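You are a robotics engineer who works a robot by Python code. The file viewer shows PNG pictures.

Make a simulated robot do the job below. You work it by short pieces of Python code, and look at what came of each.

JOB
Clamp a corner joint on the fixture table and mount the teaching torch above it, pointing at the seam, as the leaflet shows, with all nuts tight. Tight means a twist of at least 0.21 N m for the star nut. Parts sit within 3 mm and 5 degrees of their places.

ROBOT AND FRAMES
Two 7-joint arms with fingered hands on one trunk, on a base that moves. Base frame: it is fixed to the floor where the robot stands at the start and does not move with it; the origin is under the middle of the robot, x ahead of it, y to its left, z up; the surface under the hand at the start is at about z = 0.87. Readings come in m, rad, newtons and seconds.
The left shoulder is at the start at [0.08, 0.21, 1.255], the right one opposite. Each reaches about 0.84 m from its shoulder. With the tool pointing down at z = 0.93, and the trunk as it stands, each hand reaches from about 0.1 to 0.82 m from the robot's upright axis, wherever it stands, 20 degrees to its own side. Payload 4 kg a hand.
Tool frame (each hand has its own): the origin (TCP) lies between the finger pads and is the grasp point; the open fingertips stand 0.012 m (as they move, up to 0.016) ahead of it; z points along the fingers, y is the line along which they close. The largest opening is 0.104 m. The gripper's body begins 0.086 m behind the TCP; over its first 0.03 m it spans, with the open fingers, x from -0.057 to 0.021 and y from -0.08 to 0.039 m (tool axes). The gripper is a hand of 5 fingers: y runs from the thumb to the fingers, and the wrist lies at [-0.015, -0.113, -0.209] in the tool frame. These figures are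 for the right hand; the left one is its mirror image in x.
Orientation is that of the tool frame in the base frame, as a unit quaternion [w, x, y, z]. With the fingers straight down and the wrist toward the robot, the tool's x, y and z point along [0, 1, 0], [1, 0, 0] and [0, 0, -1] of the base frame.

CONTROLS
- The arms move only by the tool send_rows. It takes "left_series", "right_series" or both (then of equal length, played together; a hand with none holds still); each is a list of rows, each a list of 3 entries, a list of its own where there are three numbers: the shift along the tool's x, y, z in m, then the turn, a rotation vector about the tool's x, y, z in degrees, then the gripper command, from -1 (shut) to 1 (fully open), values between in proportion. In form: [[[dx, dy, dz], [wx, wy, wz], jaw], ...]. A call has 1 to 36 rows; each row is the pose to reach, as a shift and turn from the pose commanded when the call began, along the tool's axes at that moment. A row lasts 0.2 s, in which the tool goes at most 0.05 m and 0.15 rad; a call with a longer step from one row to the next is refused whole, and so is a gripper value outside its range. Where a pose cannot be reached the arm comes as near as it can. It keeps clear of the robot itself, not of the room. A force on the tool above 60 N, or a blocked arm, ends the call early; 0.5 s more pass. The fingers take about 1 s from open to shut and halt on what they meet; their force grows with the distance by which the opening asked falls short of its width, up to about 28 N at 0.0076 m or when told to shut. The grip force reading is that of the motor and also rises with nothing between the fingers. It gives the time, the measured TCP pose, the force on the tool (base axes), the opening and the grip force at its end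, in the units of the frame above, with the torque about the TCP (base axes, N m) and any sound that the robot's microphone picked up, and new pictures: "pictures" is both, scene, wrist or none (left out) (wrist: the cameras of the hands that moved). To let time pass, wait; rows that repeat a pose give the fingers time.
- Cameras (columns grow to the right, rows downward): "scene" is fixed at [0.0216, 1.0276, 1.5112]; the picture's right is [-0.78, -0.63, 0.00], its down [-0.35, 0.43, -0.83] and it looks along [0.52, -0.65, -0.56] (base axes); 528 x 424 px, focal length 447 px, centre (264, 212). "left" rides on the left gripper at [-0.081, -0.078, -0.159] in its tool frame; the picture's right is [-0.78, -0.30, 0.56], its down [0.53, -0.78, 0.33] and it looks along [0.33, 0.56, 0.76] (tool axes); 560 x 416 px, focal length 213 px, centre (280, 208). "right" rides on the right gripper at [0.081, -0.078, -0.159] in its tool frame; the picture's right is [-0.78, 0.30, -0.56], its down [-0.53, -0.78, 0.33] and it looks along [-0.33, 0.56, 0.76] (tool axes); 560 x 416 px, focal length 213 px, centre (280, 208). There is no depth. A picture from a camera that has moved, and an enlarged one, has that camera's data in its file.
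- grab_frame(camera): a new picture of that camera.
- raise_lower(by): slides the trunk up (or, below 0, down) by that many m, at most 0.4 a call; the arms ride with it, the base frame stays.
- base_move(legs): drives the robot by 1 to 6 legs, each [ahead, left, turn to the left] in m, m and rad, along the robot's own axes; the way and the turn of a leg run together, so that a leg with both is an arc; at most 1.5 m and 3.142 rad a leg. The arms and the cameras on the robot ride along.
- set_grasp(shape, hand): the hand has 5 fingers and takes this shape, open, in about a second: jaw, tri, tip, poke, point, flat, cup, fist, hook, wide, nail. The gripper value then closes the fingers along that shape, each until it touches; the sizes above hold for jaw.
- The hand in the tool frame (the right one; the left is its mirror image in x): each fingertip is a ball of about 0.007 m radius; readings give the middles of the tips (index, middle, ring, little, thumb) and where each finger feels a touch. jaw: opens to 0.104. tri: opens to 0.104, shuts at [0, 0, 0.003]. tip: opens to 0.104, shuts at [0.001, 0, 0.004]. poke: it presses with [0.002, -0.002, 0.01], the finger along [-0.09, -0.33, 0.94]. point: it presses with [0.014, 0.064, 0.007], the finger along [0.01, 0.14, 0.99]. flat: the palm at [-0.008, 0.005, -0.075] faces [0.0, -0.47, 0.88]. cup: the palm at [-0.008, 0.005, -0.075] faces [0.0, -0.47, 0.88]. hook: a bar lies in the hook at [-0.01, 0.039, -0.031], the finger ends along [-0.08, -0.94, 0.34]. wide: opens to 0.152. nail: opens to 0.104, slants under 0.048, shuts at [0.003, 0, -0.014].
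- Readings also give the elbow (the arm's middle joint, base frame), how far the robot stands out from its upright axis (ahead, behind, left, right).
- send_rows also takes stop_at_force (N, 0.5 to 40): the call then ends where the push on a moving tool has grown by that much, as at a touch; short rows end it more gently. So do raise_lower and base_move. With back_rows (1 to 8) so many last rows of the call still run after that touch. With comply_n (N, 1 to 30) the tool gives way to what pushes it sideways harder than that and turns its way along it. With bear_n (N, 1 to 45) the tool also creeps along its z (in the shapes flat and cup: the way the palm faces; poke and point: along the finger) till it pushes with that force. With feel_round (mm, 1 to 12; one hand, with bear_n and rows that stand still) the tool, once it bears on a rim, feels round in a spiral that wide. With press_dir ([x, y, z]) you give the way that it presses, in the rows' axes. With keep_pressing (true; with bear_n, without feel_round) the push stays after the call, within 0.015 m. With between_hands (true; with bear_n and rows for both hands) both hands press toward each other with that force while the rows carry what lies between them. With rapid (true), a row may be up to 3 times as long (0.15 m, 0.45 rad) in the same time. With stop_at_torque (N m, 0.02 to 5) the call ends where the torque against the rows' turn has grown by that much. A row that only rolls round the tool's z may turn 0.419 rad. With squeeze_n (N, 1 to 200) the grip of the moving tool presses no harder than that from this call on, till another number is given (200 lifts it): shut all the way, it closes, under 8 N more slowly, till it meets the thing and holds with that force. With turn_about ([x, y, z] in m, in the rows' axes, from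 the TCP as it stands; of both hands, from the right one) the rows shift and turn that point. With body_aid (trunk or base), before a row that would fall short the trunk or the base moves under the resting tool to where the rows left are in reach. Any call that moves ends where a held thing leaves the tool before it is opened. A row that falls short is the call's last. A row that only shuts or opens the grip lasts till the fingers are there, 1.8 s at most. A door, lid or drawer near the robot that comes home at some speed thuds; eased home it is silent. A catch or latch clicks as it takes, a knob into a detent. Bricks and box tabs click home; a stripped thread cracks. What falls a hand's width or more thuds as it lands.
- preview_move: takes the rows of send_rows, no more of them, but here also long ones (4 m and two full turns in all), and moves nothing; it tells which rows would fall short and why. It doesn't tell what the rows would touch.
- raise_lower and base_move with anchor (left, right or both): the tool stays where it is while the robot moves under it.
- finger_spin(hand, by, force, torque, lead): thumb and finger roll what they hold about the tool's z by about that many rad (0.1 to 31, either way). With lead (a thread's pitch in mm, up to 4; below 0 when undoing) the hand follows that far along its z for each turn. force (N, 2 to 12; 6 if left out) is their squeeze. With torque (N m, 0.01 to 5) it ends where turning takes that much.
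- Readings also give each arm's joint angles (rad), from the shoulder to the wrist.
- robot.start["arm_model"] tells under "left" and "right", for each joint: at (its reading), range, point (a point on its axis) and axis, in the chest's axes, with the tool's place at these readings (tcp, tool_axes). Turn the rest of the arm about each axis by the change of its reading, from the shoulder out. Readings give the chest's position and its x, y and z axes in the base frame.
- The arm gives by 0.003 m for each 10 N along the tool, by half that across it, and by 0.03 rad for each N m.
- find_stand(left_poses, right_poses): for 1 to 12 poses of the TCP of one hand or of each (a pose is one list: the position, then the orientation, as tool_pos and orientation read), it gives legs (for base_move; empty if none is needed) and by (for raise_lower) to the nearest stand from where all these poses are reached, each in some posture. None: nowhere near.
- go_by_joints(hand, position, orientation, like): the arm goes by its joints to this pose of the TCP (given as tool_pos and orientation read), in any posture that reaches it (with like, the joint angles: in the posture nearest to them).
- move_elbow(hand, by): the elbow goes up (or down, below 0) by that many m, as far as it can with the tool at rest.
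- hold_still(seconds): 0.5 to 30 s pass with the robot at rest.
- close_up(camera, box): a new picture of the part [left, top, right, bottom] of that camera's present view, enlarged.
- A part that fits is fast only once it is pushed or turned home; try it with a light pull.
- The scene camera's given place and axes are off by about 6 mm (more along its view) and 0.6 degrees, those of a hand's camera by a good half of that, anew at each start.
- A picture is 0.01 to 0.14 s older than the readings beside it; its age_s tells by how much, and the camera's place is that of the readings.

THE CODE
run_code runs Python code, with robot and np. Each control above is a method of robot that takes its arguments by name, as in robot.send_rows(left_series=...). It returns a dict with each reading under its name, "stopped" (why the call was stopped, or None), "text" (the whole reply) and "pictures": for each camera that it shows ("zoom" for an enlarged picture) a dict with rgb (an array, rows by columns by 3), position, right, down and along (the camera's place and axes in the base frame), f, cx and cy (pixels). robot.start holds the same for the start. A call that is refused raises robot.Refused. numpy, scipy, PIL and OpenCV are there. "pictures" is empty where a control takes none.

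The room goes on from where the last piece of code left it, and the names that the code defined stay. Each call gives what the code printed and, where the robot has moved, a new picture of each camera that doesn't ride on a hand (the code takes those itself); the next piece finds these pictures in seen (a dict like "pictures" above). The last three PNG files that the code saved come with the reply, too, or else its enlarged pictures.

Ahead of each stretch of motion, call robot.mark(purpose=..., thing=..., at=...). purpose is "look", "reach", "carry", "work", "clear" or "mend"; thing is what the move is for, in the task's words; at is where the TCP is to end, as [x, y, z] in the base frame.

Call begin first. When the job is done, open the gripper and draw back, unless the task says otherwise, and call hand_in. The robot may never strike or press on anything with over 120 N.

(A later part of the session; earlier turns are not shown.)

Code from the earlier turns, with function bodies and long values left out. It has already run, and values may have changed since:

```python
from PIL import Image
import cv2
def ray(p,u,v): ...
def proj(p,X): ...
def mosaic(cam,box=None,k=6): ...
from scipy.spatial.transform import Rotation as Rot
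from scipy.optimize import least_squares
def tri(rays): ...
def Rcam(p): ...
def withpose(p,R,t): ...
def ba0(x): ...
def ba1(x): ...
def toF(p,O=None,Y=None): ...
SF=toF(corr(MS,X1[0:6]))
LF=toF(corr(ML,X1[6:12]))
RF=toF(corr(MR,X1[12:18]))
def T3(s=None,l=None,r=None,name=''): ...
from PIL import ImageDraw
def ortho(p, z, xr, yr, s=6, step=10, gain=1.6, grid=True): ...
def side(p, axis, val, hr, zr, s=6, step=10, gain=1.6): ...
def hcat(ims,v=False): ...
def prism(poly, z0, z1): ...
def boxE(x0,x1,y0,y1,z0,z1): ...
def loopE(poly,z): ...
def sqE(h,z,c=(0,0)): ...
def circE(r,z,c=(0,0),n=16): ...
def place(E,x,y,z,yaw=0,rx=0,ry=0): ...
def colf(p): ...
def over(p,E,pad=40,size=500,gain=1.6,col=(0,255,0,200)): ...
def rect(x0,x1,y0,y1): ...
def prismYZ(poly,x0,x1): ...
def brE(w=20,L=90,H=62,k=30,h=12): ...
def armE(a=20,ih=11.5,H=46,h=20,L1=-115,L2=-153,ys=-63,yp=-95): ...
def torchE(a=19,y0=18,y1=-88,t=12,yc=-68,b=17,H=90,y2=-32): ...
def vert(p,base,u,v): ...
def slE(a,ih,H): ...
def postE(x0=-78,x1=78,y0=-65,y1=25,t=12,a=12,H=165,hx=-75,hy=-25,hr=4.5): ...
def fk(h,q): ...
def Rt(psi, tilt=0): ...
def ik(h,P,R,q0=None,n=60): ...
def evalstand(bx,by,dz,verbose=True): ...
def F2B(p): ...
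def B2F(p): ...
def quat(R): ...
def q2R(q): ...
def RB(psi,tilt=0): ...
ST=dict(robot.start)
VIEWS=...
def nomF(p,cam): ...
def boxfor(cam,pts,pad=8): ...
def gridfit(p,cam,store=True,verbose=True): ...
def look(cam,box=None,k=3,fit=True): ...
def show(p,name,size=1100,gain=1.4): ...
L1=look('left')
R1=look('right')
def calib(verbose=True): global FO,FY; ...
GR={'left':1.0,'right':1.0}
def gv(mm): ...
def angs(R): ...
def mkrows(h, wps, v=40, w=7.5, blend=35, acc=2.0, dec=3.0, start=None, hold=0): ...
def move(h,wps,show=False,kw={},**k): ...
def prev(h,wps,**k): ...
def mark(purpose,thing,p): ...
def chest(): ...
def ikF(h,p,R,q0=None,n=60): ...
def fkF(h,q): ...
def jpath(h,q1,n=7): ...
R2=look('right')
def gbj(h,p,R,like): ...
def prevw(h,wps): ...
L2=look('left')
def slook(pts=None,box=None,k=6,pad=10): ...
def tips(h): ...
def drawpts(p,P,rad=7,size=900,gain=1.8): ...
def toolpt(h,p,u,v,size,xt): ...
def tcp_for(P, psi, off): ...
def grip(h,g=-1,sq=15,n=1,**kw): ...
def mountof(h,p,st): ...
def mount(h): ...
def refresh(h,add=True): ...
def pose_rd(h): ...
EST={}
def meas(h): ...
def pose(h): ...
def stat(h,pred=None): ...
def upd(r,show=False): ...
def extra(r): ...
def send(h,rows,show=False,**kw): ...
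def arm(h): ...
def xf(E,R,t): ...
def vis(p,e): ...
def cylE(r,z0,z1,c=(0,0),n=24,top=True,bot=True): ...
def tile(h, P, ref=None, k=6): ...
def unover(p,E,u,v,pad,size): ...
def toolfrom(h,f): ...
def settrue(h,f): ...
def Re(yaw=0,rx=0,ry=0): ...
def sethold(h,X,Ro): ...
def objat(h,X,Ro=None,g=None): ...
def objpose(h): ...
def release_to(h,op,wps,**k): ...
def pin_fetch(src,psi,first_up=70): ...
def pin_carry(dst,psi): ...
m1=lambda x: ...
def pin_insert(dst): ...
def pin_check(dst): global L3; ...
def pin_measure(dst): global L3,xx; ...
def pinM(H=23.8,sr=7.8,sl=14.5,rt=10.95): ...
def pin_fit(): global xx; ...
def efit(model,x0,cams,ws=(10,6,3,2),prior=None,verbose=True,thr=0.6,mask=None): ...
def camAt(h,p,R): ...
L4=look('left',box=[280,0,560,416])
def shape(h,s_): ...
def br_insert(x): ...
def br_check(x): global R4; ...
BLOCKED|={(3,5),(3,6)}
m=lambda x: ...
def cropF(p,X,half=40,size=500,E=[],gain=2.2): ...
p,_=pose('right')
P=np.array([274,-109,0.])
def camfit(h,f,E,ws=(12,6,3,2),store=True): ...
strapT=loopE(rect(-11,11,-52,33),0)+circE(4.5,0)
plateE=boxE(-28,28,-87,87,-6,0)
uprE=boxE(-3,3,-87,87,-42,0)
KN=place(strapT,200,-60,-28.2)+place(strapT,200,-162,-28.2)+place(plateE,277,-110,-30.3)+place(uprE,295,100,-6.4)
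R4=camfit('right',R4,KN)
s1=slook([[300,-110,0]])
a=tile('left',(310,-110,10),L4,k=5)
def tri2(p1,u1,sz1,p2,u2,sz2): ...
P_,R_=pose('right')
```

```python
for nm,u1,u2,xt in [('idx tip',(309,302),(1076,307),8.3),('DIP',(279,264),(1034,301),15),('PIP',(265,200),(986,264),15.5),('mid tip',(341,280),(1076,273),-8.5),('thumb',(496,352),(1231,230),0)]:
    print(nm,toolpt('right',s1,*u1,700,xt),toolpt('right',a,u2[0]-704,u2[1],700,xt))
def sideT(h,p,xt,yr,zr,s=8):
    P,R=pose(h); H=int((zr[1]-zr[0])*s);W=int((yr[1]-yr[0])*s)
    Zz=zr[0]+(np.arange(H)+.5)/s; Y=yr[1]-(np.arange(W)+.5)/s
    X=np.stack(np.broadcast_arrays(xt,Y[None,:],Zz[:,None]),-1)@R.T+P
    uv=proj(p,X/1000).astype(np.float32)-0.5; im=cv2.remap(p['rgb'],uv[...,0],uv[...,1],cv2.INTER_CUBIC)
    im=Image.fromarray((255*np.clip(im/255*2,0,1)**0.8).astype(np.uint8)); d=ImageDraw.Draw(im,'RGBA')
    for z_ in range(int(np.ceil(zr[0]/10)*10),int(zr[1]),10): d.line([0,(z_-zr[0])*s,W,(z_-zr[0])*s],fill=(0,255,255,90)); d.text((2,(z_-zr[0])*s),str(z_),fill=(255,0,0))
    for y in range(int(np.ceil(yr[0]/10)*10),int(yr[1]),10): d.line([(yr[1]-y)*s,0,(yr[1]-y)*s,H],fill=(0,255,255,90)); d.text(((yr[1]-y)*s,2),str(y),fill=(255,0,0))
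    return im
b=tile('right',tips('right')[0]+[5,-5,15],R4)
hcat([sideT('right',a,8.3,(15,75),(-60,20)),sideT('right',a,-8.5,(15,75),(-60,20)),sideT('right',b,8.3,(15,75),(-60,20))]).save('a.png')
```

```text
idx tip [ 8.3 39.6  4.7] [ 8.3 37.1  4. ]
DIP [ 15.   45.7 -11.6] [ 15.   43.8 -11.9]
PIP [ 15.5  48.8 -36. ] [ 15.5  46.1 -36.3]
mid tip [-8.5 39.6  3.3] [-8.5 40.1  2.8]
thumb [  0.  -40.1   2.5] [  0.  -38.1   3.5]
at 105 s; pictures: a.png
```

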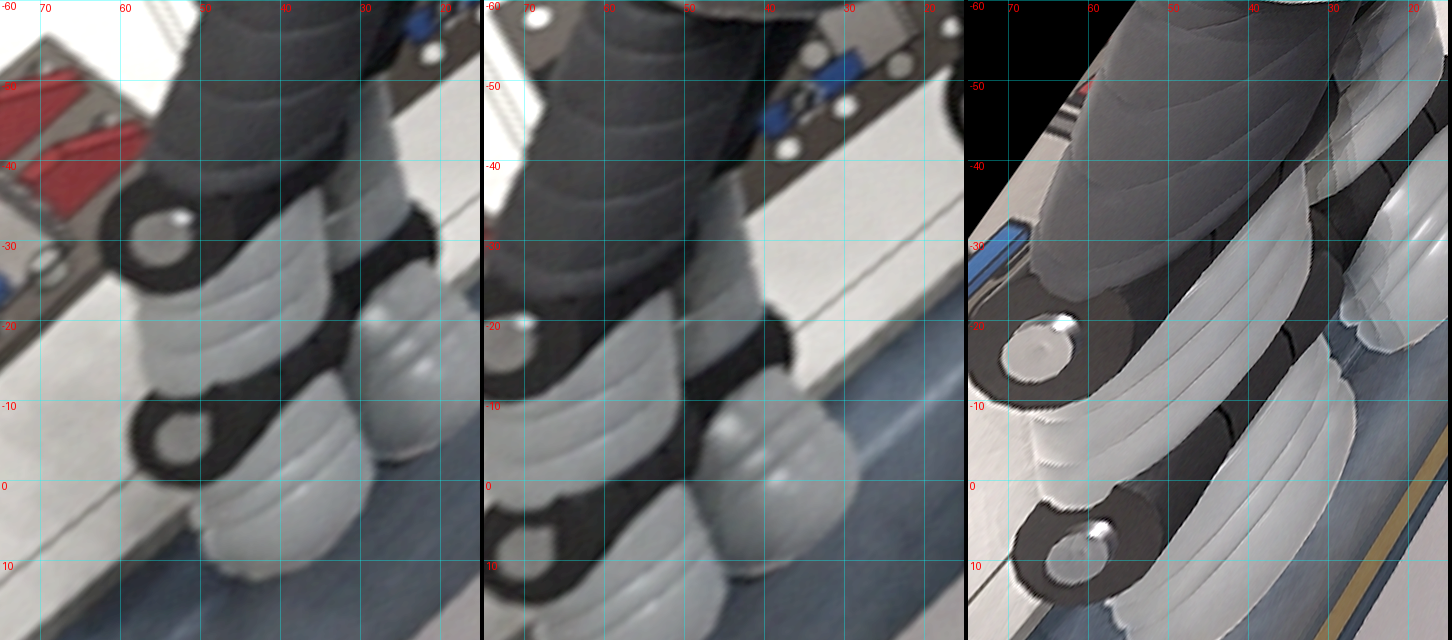

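```python
Rp=Rt(0,1.0)
r=move('right',[((273.4,-109.7,-20),Rp),((272.2,-109.7,-23),Rp),((270.2,-109.7,-25.6),Rp),((268.2,-109.7,-28.4),Rp)],v=4,blend=1,acc=1,dec=3,hold=2,kw=dict(stop_at_force=10)); arm('right')
R5=look('right',box=[0,90,374,400],fit=False); R5=camfit('right',R5,place(strapT,200,-60,-28.2)+place(strapT,200,-162,-28.2)+place(uprE,295,100,-6.4)); settrue('right',R5)
a=tile('left',(280,-110,-30),L4,k=4); s1=slook([[280,-110,-25]])
m=lambda x: place(plateE,*x[:6]); xx=efit(m,[272,-110,-30.3,0,0,0],[R5,a,s1],ws=(14,8,4,2),prior=[5,1,.5,3,1,1])
print(tips('right').round(1)); hcat([over(c,m(xx),size=550) for c in (R5,a,s1)]).save('a.png')
```

```text
right F [ 268.9 -110.3  -24.8] inn [ 0.7 -0.6  3.6] ypr [0.3 1.2 0.5] f [ 2.4 -0.7  2.9] tq [-0.01 -0.14  0.02] w 62.4 gf 0.1 t 107.1
  q [0.117, 1.012, -0.799, 0.691, 0.393, -0.915, 0.443] elbow [-130. -243.  180.] touch [[0.0078, 0.0336, 0.0067], [-0.0091, 0.0338, 0.0052], None, None, None]
[-0.25 -1.08  0.85  0.06 -0.05  0.06] med px 0.25 n 264
true [ 269.4 -109.2  -25.7] shift [ 0.5  1.1 -0.9] [0.33 1.12 0.38]
[ 275.36 -109.84  -30.28    0.29    0.09    0.02] med px 0.33 n 348
[[ 308.2 -101.2  -29.3]
 [ 308.8 -117.4  -29.5]
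 [ 261.3 -134.9   31. ]
 [ 260.4 -146.    35. ]
 [ 230.9 -109.3  -29.7]]
at 107 s; pictures: scene, a.png
```

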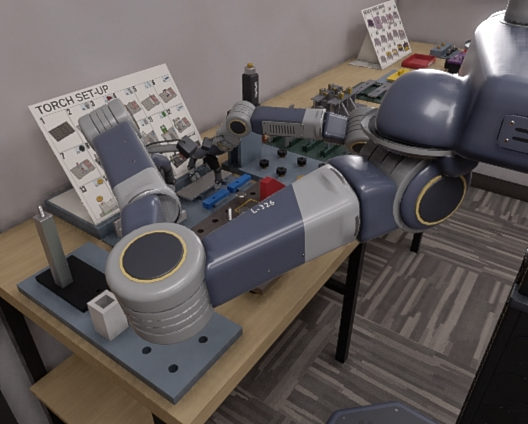

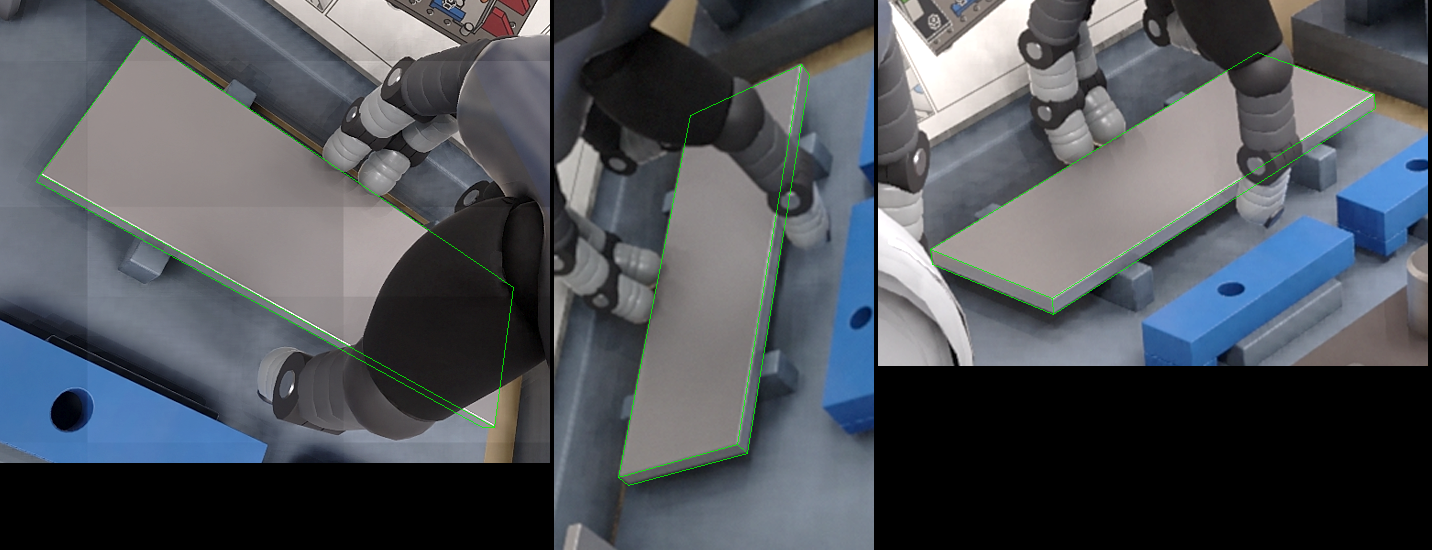

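```python
r=move('right',[((267.6,-109.7,-28.6),Rt(0.3,1.0))],v=1.5,acc=1,dec=1,hold=2,kw=dict(stop_at_force=10)); arm('right')
R5=look('right',box=[0,90,374,400],fit=False); R5=camfit('right',R5,place(strapT,200,-60,-28.2)+place(strapT,200,-162,-28.2)+place(uprE,295,100,-6.4)); settrue('right',R5)
print(tips('right').round(1))
if tips('right')[[0,1,4],2].max()<-31.3:
    grip('right',-1,22); arm('right'); print(tips('right').round(1))
```

```text
right F [ 266.9 -110.4  -29.5] inn [-1.4 -1.3 -1.9] ypr [ 0.2  0.8 -0. ] f [0.8 0.2 0.2] tq [-0.02 -0.05  0.03] w 61.5 gf 0.0 t 108.8
  q [0.115, 1.007, -0.803, 0.689, 0.384, -0.92, 0.452] elbow [-130. -241.  176.] touch None
[ 0.03 -0.98  0.04  0.09 -0.03  0.01] med px 0.34 n 249
true [ 266.5 -110.1  -30.8] shift [-0.5  0.2 -1.3] [ 0.04  0.66 -0.16]
[[ 304.9 -102.4  -33.9]
 [ 304.9 -118.1  -35. ]
 [ 258.6 -135.3   26.2]
 [ 257.8 -146.4   30.3]
 [ 227.9 -110.1  -34.6]]
right F [ 266.3 -110.7  -30.7] inn [-0.3 -1.1  0.3] ypr [ 0.1  0.7 -0.1] f [-0.2 -0.1 -0.1] tq [-0.   -0.02  0.04] w 49.0 gf 21.9 t 110.1
  q [0.115, 1.007, -0.803, 0.689, 0.384, -0.918, 0.45] elbow [-130. -244.  175.] touch [[0.0084, 0.0298, 0.0038], [-0.0084, 0.0302, 0.0049], None, None, [0.0002, -0.0267, 0.0028]]
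[[ 300.2 -102.4  -34.3]
 [ 300.1 -119.4  -34.6]
 [ 259.  -135.6   28.8]
 [ 257.7 -145.9   35.1]
 [ 235.  -111.2  -34.2]]
at 110 s; pictures: scene, 550_zoom.png, 551_zoom.png, 552_zoom.png
```

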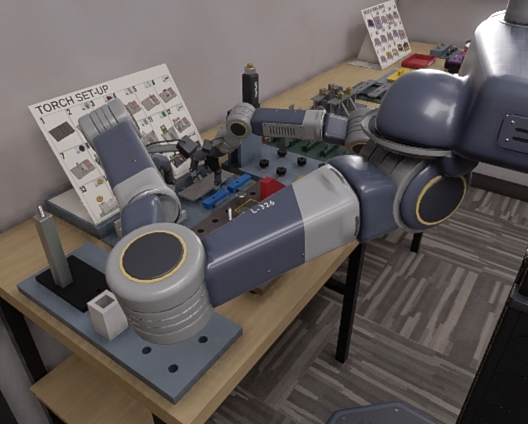

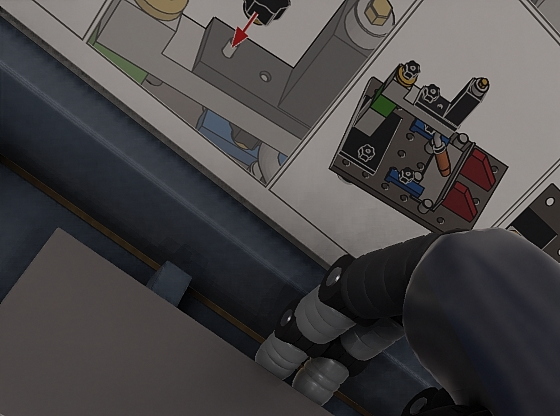

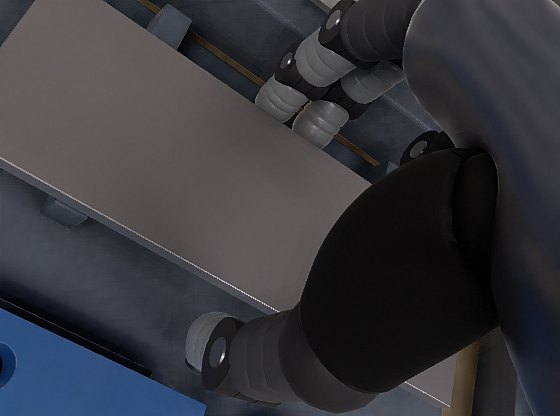

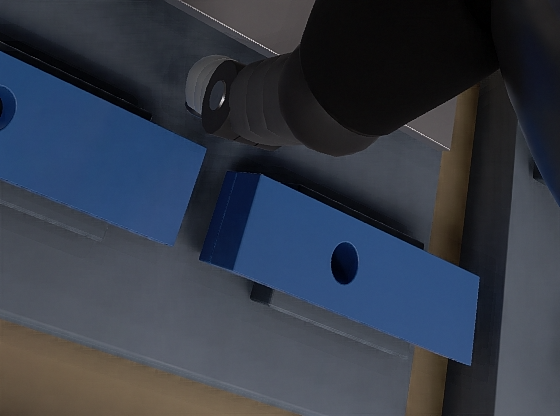

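```python
def nopic(): Image.new('RGB',(8,8)).save('n.png')
p,R=pose('right'); sethold('right',(267.8,-110,-30.3),Re(0))
T=objat('right',(0,-41,38),Re(90)); 
mark('carry','flat plate',objat('right',(0,-41,10),Re(90))[0])
r=move('right',[((p[0]-3,p[1],60),None),((200,-95,105),Rt(15,0.7)),((T[0][0],T[0][1],108),T[1]),T],blend=[40,40,25],v=35,w=7); arm('right')
R4=look('right',box=[0,60,400,416]); settrue('right',R4); X,Ro=objpose('right'); print(X)
a=tile('left',X,L4,k=2.2); m=lambda x: place(plateE,*x[:6])
xx=efit(m,[*X,90,0,0],[R4,a],ws=(16,10,6,4,2),prior=[3,3,3,3,3,3]); E=m(xx); hcat([over(R4,E,size=750),over(a,E,size=750)]).save('a.png')
```

```text
in hand [ 0.7   1.49 -0.36] axis [-0.002  0.012 -1.   ]
right F [  0.6 -42.7  37.7] inn [-0.3 -0.5  0.1] ypr [90.   0.6 -0.1] f [ 0.6  0.5 -4. ] tq [-0.01  0.02  0.03] w 47.3 gf 22.1 t 114.6
  q [0.524, 0.733, -0.949, 1.552, 1.175, -1.574, -0.92] elbow [-215. -310.  121.] touch [[0.0082, 0.0295, 0.0037], [-0.0075, 0.0294, 0.0041], None, None, [0.0013, -0.0271, 0.0036]]
gridfit right 15 res 0.04 dpos [ 0.14 -0.06 -0.59] drot [-0.4 -0.9  0.1]
true [ -0.  -43.1  36.7] shift [-0.6 -0.3 -1. ] [89.97  0.54 -0.15]
[ -0.707  -41.5806  37.0588]
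[ -0.26 -42.56  36.17  89.64  -0.39   0.01] med px 0.33 n 208
at 115 s; pictures: scene, a.png
```

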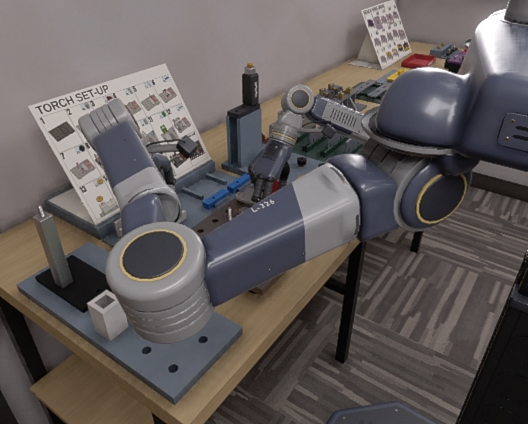

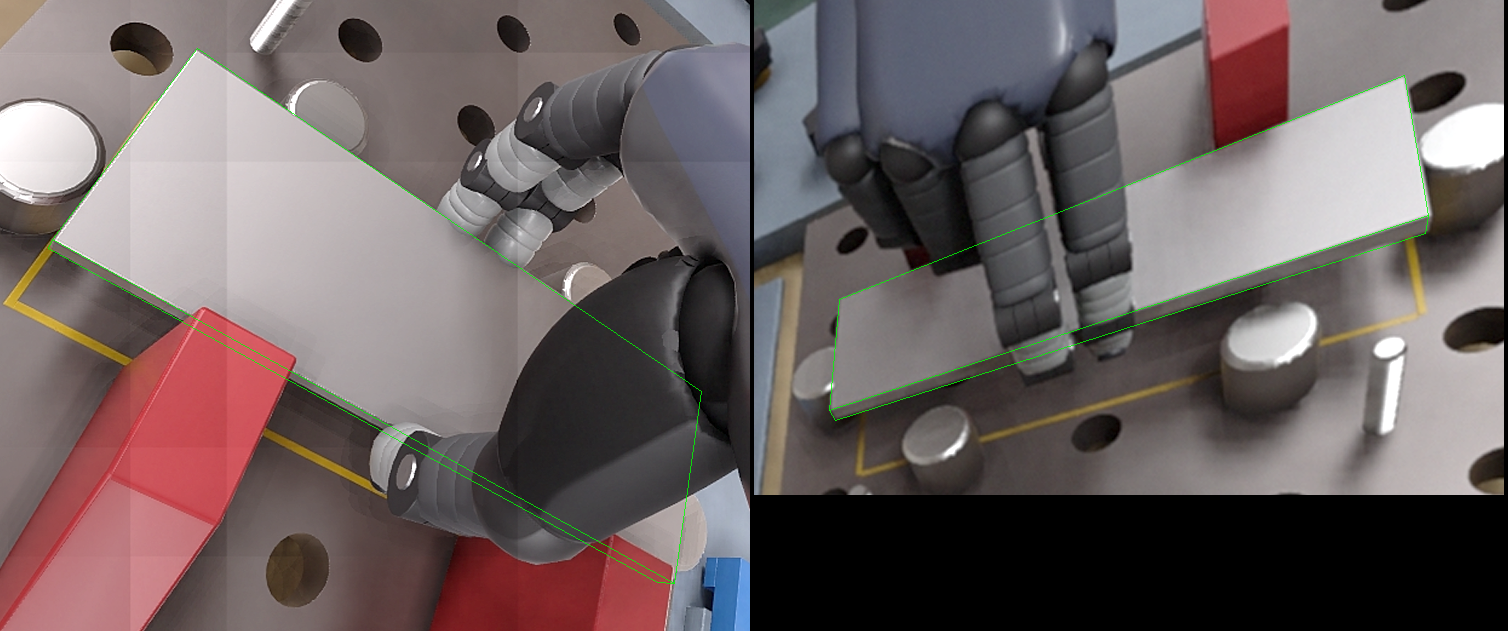

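```python
sethold('right',xx[:3],Re(*xx[3:6]))
wp=[objat('right',(0,-42.3,31),Re(90)),objat('right',(0,-42.0,18),Re(90)),objat('right',(0,-40.5,13),Re(90)),objat('right',(0,-40.4,10.5),Re(90))]
r=move('right',wp,v=4,blend=2,acc=1,dec=3,hold=2,kw=dict(stop_at_force=6)); arm('right')
R4=look('right',box=[0,60,400,416]); settrue('right',R4); X,Ro=objpose('right'); print(X, tips('right')[[0,1,4]].round(1))
a=tile('left',X,L4,k=2.2)
xx=efit(m,[*X,90,0,0],[R4,a],ws=(10,6,4,2),prior=[3,3,3,3,3,3]); E=m(xx); hcat([over(R4,E,size=600),over(a,E,size=600)]).save('a.png')
```

```text
in hand [0.26 0.5  0.52] axis [ 0.004  0.01  -1.   ]
right F [  1.2 -41.   11.4] inn [ 1.9 -0.1  0.7] ypr [90.4  0.5  0.1] f [ 0.3 -0.8 -4.6] tq [-0.01  0.01  0.01] w 47.0 gf 21.9 t 116.9
  q [0.524, 0.693, -0.969, 1.513, 1.145, -1.536, -0.976] elbow [-224. -305.  109.] touch [[0.0079, 0.029, 0.0039], [-0.0088, 0.0286, 0.0039], None, None, [0.0003, -0.0277, 0.0014]]
gridfit right 14 res 0.03 dpos [-2.13 -0.95  0.34] drot [-1.4 -2.  -0.3]
true [  0.5 -41.2  11.8] shift [-0.7 -0.3  0.5] [90.38  0.49 -0.1 ]
[  0.218  -40.7412  11.2928] [[ -8.   -7.5   8.1]
 [  8.8  -7.2   8.4]
 [  1.2 -72.6   8.3]]
[  0.2  -40.52  11.01  89.91  -0.55   0.16] med px 0.25 n 182
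at 117 s; pictures: scene, a.png
```

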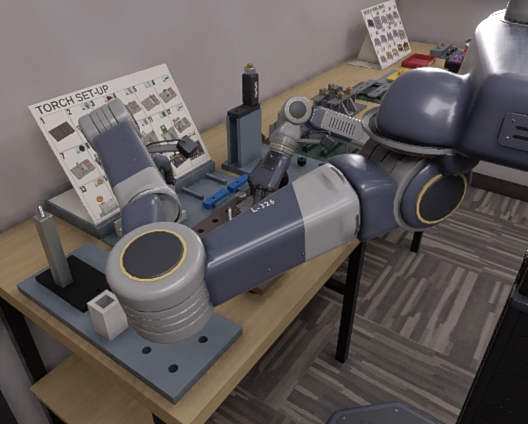

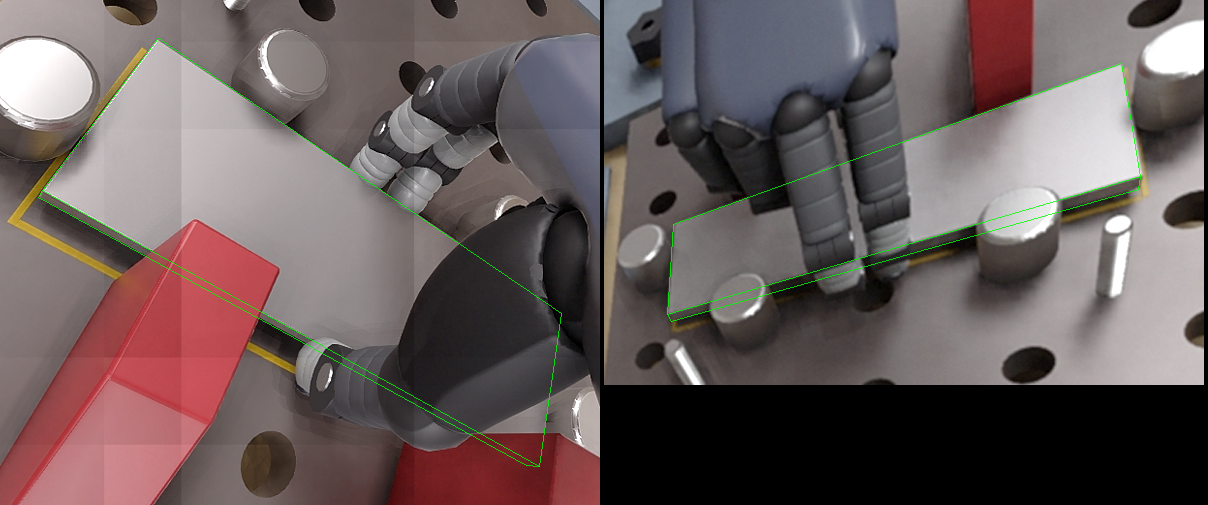

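```python
r=send('right',[[[0,0,0.0013],[0,0,0],-1.0],[[0,0,0.0013],[0,0,0],-1.0],[[0,0,0.0013],[0,0,0],gv(53)],[[0,0,0.0013],[0,0,0],gv(58)],[[0,0,0.0013],[0,0,0],gv(64)]]); arm('right')
R4=look('right',box=[0,60,400,416]); settrue('right',R4)
a=tile('left',(0,-41,6),L4,k=2.2)
xx=efit(m,[0,-41,6,90,0,0],[R4,a],ws=(10,6,4,2),prior=[3,3,3,3,3,3]); E=m(xx); hcat([over(R4,E,size=600),over(a,E,size=600)]).save('a.png')
```

```text
right F [  0.8 -40.5  11. ] inn [0.6 1.4 1. ] ypr [90.4  0.6  0. ] f [-0.2 -0.3  0.8] tq [-0.08  0.01  0.02] w 57.1 gf 0.1 t 119.0
  q [0.522, 0.693, -0.965, 1.504, 1.15, -1.534, -0.979] elbow [-222. -305.  110.] touch [None, None, None, None, [0.0042, -0.039, 0.0132]]
gridfit right 14 res 0.03 dpos [-1.28 -1.41 -0.18] drot [-1.1 -0.5 -1.8]
true [  0.2 -40.6  11.4] shift [-0.6 -0.1  0.4] [90.35  0.71  0.16]
[  0.12 -40.32   6.25  90.09   0.02   1.05] med px 0.21 n 190
at 119 s; pictures: scene, a.png
```

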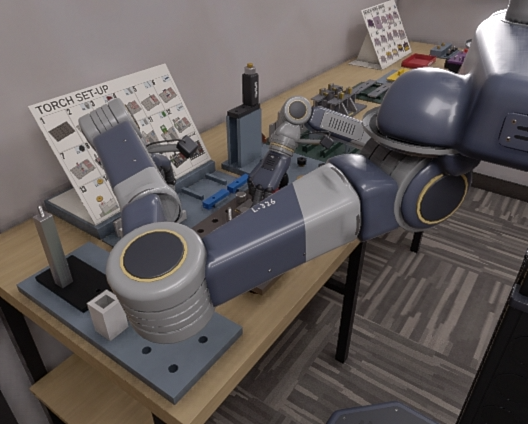

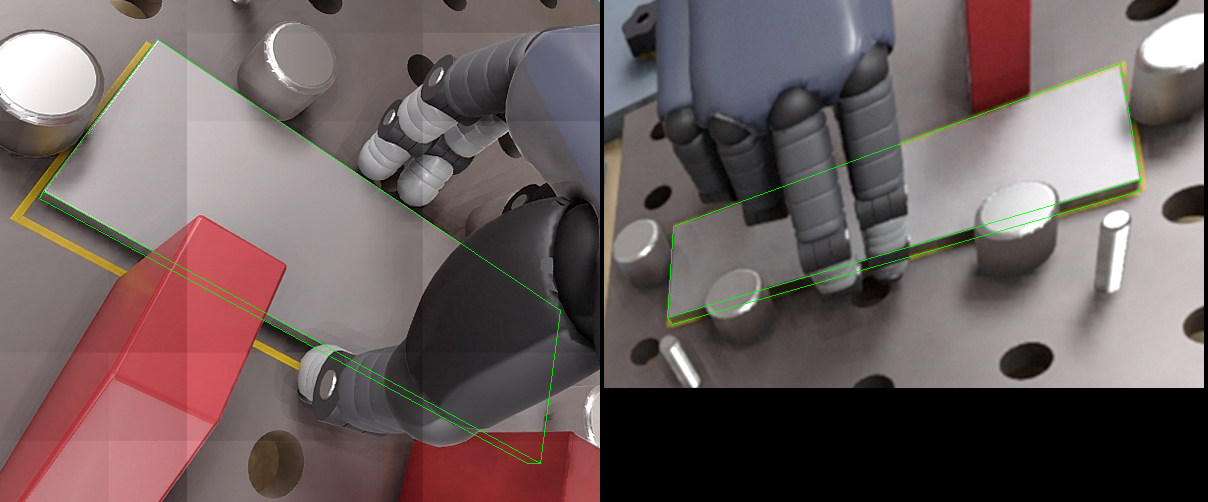

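```python
def send2(rl,rr,**kw):
    n=max(len(rl),len(rr)); rl=rl+[rl[-1]]*(n-len(rl)); rr=rr+[rr[-1]]*(n-len(rr)); pred={}
    for h,rows in(('left',rl),('right',rr)):
        p,R=EST[h]; pred[h]=(p+R@np.array(rows[-1][0]),R@Rot.from_rotvec(rows[-1][1],degrees=True).as_matrix())
    r=upd(robot.send_rows(left_series=rl,right_series=rr,**kw)); extra(r)
    for h,rows in(('left',rl),('right',rr)): GR[h]=rows[-1][2]; stat(h,None if r['stopped'] else pred[h]); arm(h)
    return r
BLOCKED|={(1,4),(2,4),(3,4)}; calib(False)
pts=np.array([(87,-72,0),(87,-72,70),(-87,-72,0),(-87,-72,70),(0,-72,0)])/1000
for p,psi in [((80,-260,140),45),((100,-240,140),60),((120,-240,140),70)]:
    print(p,psi,proj(camAt('right',p,Rt(psi)),pts).round(0).tolist())
r=prevw('left',[((285,90,70),Rt(0,4)),((295,90,-11),Rt(0,4)),((285,90,100),Rt(0,4)),((-10,-72,130),Rt(-90,4)),((-10,-72,37),Rt(-90,4))])
p,_=pose('right'); RP=(100,-245,140)
mark('reach','upright plate (right hand draws back)',(295,90,-11))
rr=mkrows('right',[((p[0],p[1],105),None),(RP,55)],blend=30)
rl=mkrows('left',[((280,90,85),Rt(0,4),gv(22)),((294,90,25),Rt(0,4))],blend=35,dec=4)
r=send2(rl,rr); print(ST['left_fingertips'])
R4=look('right',box=[0,0,374,416]); settrue('right',R4)
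a=tile('right',(0,-41,6),R4,k=2.2); xx=efit(m,[0,-41,6,90,0,0],[a,R4],ws=(6,4,2),prior=[3,3,3,3,3,3])
L5=look('left',fit=False); hcat([over(R4,m(xx),size=700),show(L5,None,900)]).save('a.png')
```

```text
(80, -260, 140) 45 [[191.0, 148.0], [204.0, 119.0], [22.0, 147.0], [-11.0, 99.0], [123.0, 148.0]]
(100, -240, 140) 60 [[210.0, 161.0], [226.0, 135.0], [58.0, 130.0], [40.0, 83.0], [147.0, 148.0]]
(120, -240, 140) 70 [[216.0, 160.0], [233.0, 135.0], [78.0, 111.0], [66.0, 62.0], [157.0, 139.0]]
left hand would fall short: row 4, 5 (row 4: the arm would meet the other arm; short by 0.049 m and 0.227 rad; another posture of the arm reaches the last pose; with body_aid the robot looks for a place from which the rows are in reach)
left fingertips at the last pose, as now bent (base frame): [[0.549, 0.267, 0.941], [0.567, 0.268, 0.941], [0.58, 0.306, 0.997], [0.591, 0.308, 1.004], [0.554, 0.32, 0.938]]
left F [294.4  89.8  25.1] inn [ 0.9 -0.3  0.2] ypr [-0.   3.9  0.1] f [-0.6  0.3 -0.4] tq [ 0.01 -0.   -0.02] w 22.8 gf 0.0 t 122.7
  q [0.106, 1.36, -1.623, 0.616, 1.004, -0.785, 0.768] elbow [-79. 269. 287.] touch None
right F [ 100.7 -244.5  140.1] inn [1.5 1.  0.2] ypr [55.   0.   0.1] f [ 0.6 -0.  -0.1] tq [-0.01 -0.03  0.02] w 63.9 gf 0.1 t 122.7
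  q [0.74, 1.018, -0.686, 1.36, 1.18, -1.672, -0.717] elbow [-199. -376.  178.] touch None
[[-0.0082, 0.0178, 0.0047], [0.0096, 0.018, 0.0035], [0.025, -0.0068, -0.0549], [0.0359, -0.0082, -0.0616], [-0.0005, -0.0193, 0.0028]]
gridfit right 21 res 0.03 dpos [-1.04  0.55 -0.45] drot [ 0.2 -0.6  0.7]
true [ 101.2 -243.5  139.4] shift [ 0.4  1.1 -0.7] [55.04  0.14  0.18]
[ -0.05 -40.05   5.39  89.82  -0.29   0.04] med px 0.13 n 229
at 123 s; pictures: scene, a.png
```

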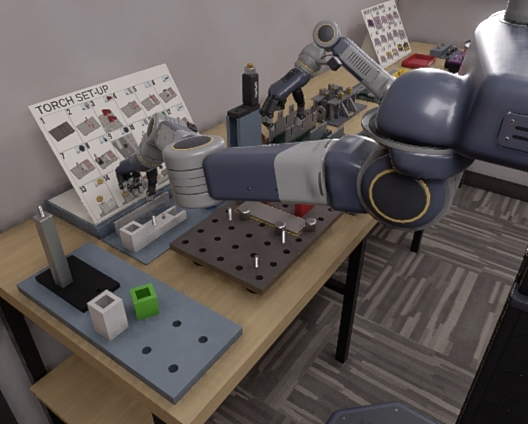

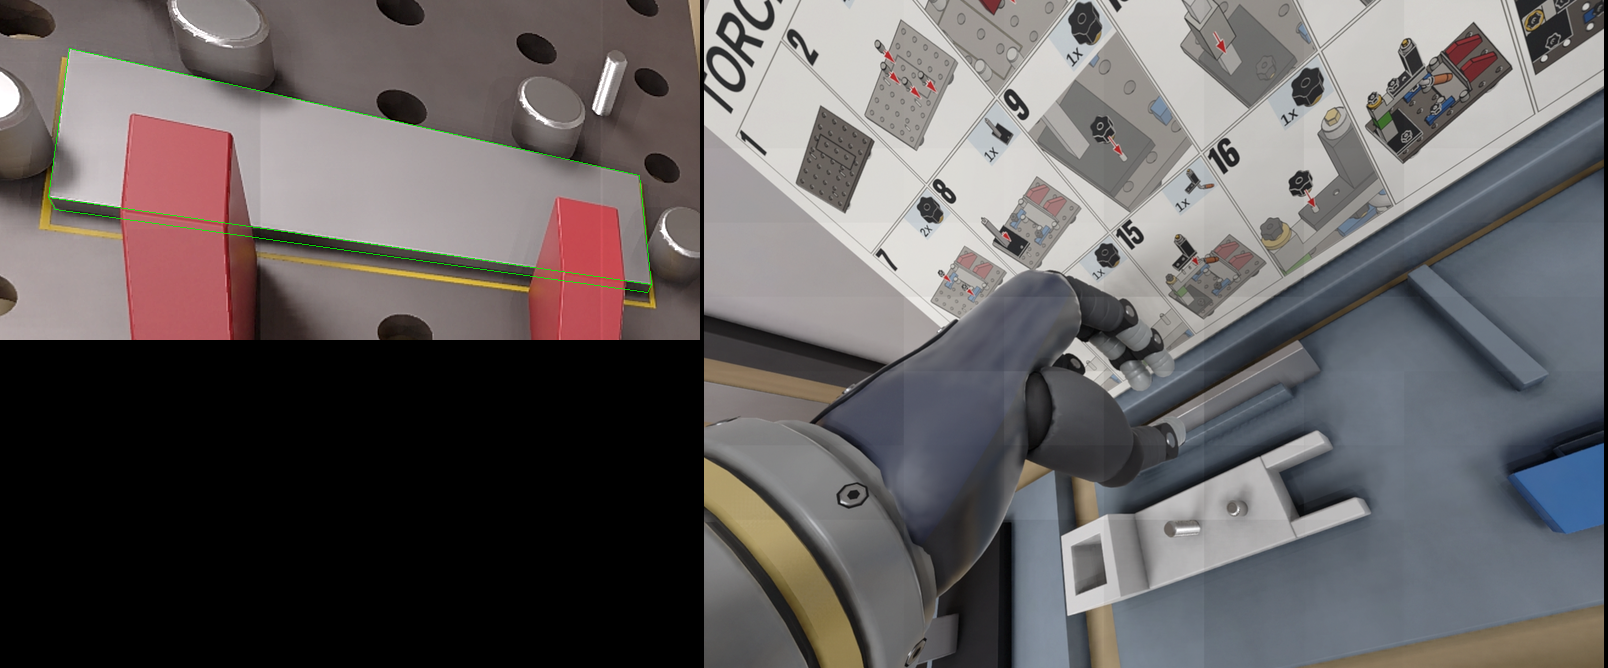

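```python
def armE(a=21,ih=12.8,H=49,h=22.5,L1=-117,L2=-152):
    return boxE(-a,a,-a,a,0,H)+sqE(ih,H)+boxE(-a,a,L1,-a,0,h)+boxE(-a,-a+7,L2,L1,0,h)+boxE(a-7,a,L2,L1,0,h)
m=lambda x: place(armE(*x[4:]),*x[:4])
xa=efit(m,[235.2,182,-49.3,0,21,12.8,49.3,22.7,-117,-152],[SF,LF,RF,R1,R2,L2,L1],ws=(4,3,2))
KN2=m(xa)+place(uprE,295,100,-6.4)+place(strapT,200,-60,-28.2)
L5=camfit('left',L5,KN2); settrue('left',L5)
r=move('left',[((294.5,90,-11),Rt(0,4),gv(18))],v=10,acc=1,dec=3,hold=1,kw=dict(stop_at_force=8)); arm('left')
L5=look('left',box=[150,100,560,416],fit=False); L5=camfit('left',L5,KN2); settrue('left',L5); print(tips('left').round(1))
s1=slook([[300,100,0]]); hcat([show(L5,None,600),drawpts(s1,tips('left'),size=600)]).save('a.png')
```

```text
[ 235.62  181.94  -49.36    0.01   20.92   12.71   49.36   22.67 -116.68 -151.48] med px 0.26 n 1746
[ 0.78 -0.93  0.25 -0.03  0.11  0.06] med px 0.31 n 474
true [294.3  90.8  25.3] shift [-0.1  0.9  0.2] [-0.09  3.98  0.2 ]
left F [295.2  90.  -11.3] inn [ 1.4 -0.  -0.6] ypr [-0.   3.9  0.1] f [0.8 1.  0.6] tq [ 0.02 -0.    0.01] w 18.5 gf 0.0 t 124.8
  q [0.061, 1.299, -1.641, 0.518, 1.004, -0.705, 0.759] elbow [-79. 260. 271.] touch None
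[ 1.17 -0.11 -0.99 -0.08  0.06 -0.03] med px 0.26 n 546
true [294.9  90.1 -10.8] shift [-0.3  0.1  0.5] [-0.1   3.96  0.22]
[[311.8  82.  -13.8]
 [312.   99.5 -14.4]
 [284.4 114.9  43.6]
 [282.6 125.8  50.2]
 [278.6  90.1 -15.6]]
at 125 s; pictures: scene, a.png
```

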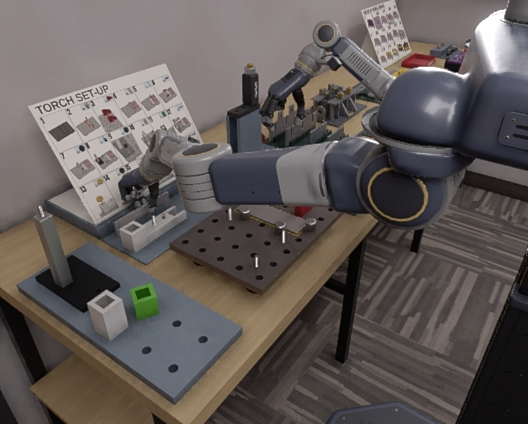

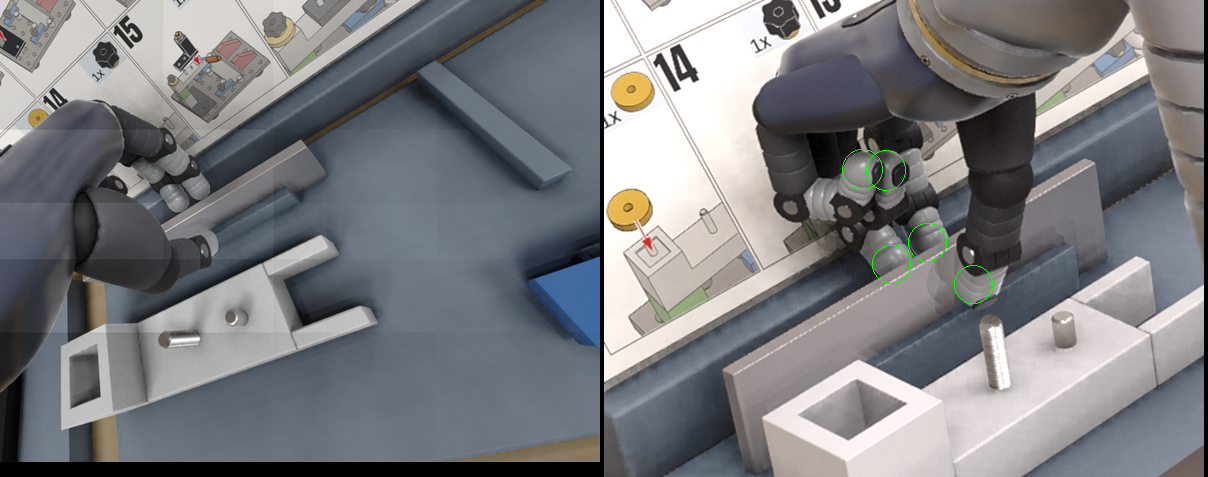

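```python
mark('reach','upright plate',(295,90,-11))
grip('left',-1,22); arm('left')
p,R=pose('left'); sethold('left',(295,100,-6.4),np.eye(3))
T=objat('left',(0,-67,59),Re(-90))
wp=[((p[0],p[1],75),None),((190,50,125),Rt(-25,4)),((T[0][0],T[0][1],125),T[1]),T]
prev('left',wp,blend=[35,50,22],v=35,w=7)
```

```text
left F [295.4  89.6 -11.3] inn [ 0.9 -0.9 -0.9] ypr [-0.1  3.9  0.2] f [ 0.2 -0.1  0.1] tq [-0.01  0.   -0.05] w 1.6 gf 22.3 t 126.3
  q [0.061, 1.299, -1.641, 0.518, 1.004, -0.703, 0.759] elbow [-79. 260. 271.] touch [[-0.0081, 0.0028, 0.0037], [0.0133, 0.0028, 0.0031], None, None, [0.0012, -0.0036, 0.0035]]
in hand [10.41 -0.09 -4.87] axis [ 0.004  0.068 -0.998]
20 every row is in reach
left fingertips at the last pose, as now bent (base frame): [[0.547, 0.288, 0.957], [0.568, 0.29, 0.957], [0.578, 0.31, 1.021], [0.589, 0.311, 1.027], [0.555, 0.304, 0.957]]
at 126 s; pictures: scene
```

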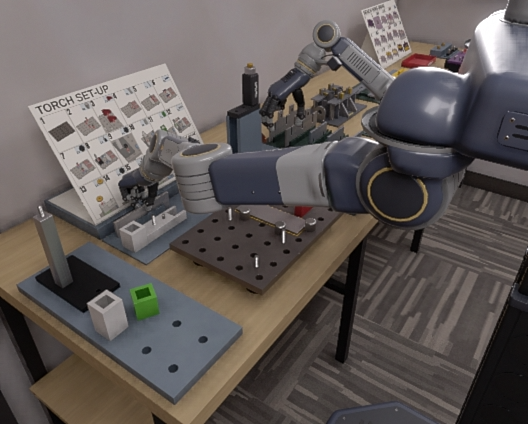

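```python
mark('carry','upright plate',objat('left',(0,-72.5,42),Re(-90))[0])
r=move('left',wp,blend=[35,50,22],v=35,w=7); arm('left')
L4=look('left',box=[160,0,560,416]); settrue('left',L4); X,Ro=objpose('left'); print(X)
a=tile('right',X-[0,0,20],R4,k=2.4); m=lambda x: place(boxE(-3,3,-87,87,-x[6],0),*x[:6])
xx=efit(m,[*X,-90,0,0,42],[L4,a],ws=(16,10,6,4,2),prior=[3,3,3,3,3,5,2]); E=m(xx); hcat([over(L4,E,size=750),over(a,E,size=750)]).save('a.png')
```

```text
left F [-10.1 -68.1  54. ] inn [ 0.5 -1.3 -0.3] ypr [-90.1   4.    0.3] f [-0.4 -0.3 -3.2] tq [-0.04 -0.03  0.02] w 0.6 gf 21.8 t 130.8
  q [0.368, 1.272, -1.581, 1.492, 1.628, -0.899, -0.574] elbow [-109.  343.  260.] touch [[-0.0081, 0.0043, 0.004], [0.0112, 0.0018, 0.0023], None, None, [0.0005, -0.0027, 0.0026]]
gridfit left 8 res 0.04 dpos [-1.81  0.8   0.24] drot [-0.3  0.5  1. ]
true [-11.6 -67.9  54.8] shift [-1.5  0.1  0.8] [-90.16   4.02   0.45]
[ -1.2193 -67.5327  59.7211]
[ -2.28 -68.06  59.28 -87.39  -3.25   0.51  48.01] med px 0.38 n 146
at 131 s; pictures: scene, a.png
```

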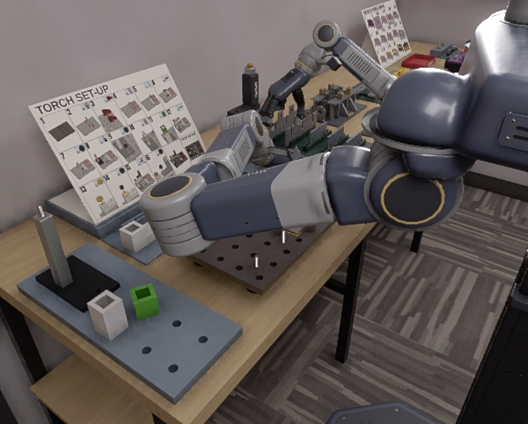

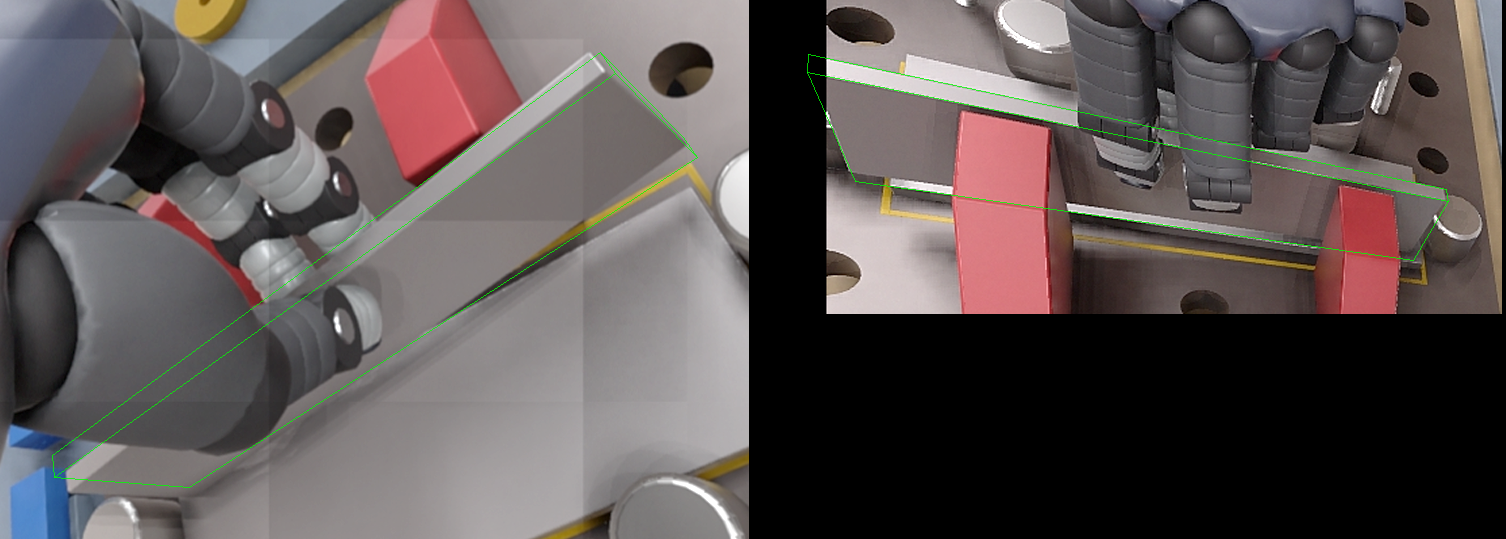

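```python
pl=[((3,-87,0),(590,53)),((-3,-87,0),(604,68)),((-3,-87,-42.5),(690,160)),((-3,87,0),(68,489))]
pr=[((-3,-87,0),(1445-754,190)),((3,-87,0),(1446-754,200)),((3,-87,-42.5),(1413-754,261)),((3,87,-42.5),(856-754,181))]
ob=[(L4,np.array(P,float),unover(L4,E,*u,40,750)) for P,u in pl[:3]]+[(a,np.array(P,float),unover(a,E,*u,40,750)) for P,u in pr]
s=least_squares(lambda x:np.concatenate([proj(c,(Re(*x[3:])@P+x[:3])/1000)-u for c,P,u in ob]),[*X,-90,0,0],loss='soft_l1'); print(s.x,s.fun.round(1))
R4=look('right',box=[0,40,280,220],k=4); L4=withpose(mosaic('left',[200,160,440,360],4),Rcam(L4),L4['position'])
xx=efit(m,[*s.x,42.5],[L4,R4],ws=(6,4,2),prior=[3,3,3,3,3,5,1]); E=m(xx); hcat([over(L4,E,size=800),over(R4,E,size=800)]).save('a.png')
```

```text
[-78.5695  -2.4201 -63.5078 -41.7704 -73.4192  42.3876] [   0.1  184.8   -2.   173.7   -5.1   -0.1 -309.5    0.  -300.5    3.7 -371.2    0.4    0.2   -0.2]
gridfit right 11 res 0.04 dpos [ 0.49  0.37 -0.94] drot [-1.   0.2  1.2]
[-78.68  -3.15 -63.06 -42.95 -73.18  42.74  41.69] med px 0.28 n 38
at 131 s; pictures: a.png
```

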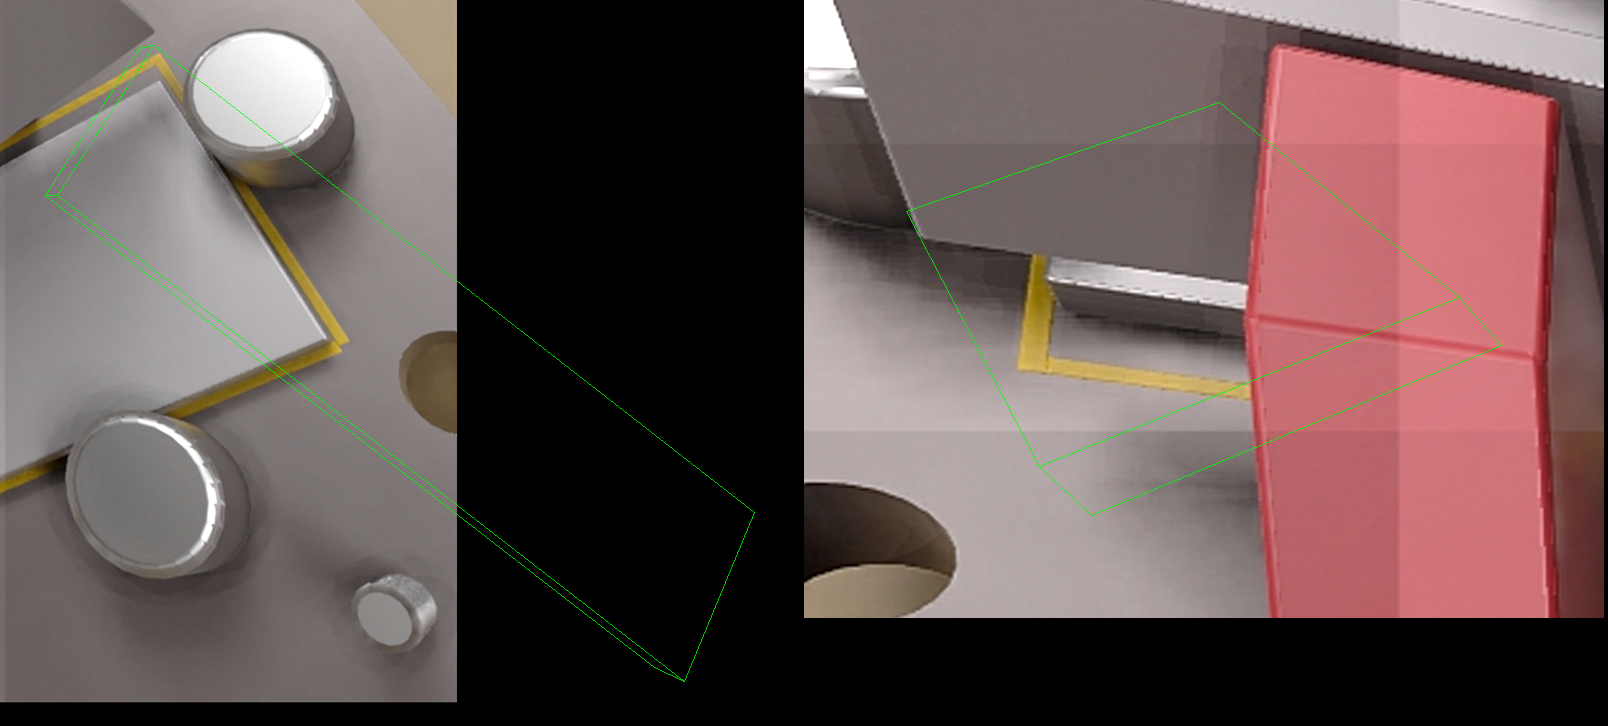

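```python
ob2=[(c,P*([1,-1,1] if c is a else [1,1,1]),u) for c,P,u in ob]
s=least_squares(lambda x:np.concatenate([proj(c,(Re(*x[3:6])@(P*[1,1,x[6]/42.5])+x[:3])/1000)-u for c,P,u in ob2]),[*X,-90,0,0,42.5],loss='soft_l1'); print(s.x,s.fun.round(1))
xx=efit(m,s.x,[L4,R4],ws=(6,4,2),prior=[3,3,3,3,3,5,1]); E=m(xx); hcat([over(L4,E,size=800),over(R4,E,size=800)]).save('a.png')
```

```text
[ -0.9322 -67.1043  58.1632 -86.2299  -4.6318   0.543   47.5681] [-0.6 -0.8  0.8  3.8  1.7 -5.6  1.8 -0.2  2.8  1.2 -0.6 -1.8  0.5  0.2]
[ -1.14 -67.02  57.1  -85.78  -5.04   0.18  47.74] med px 0.4 n 231
at 131 s; pictures: a.png
```

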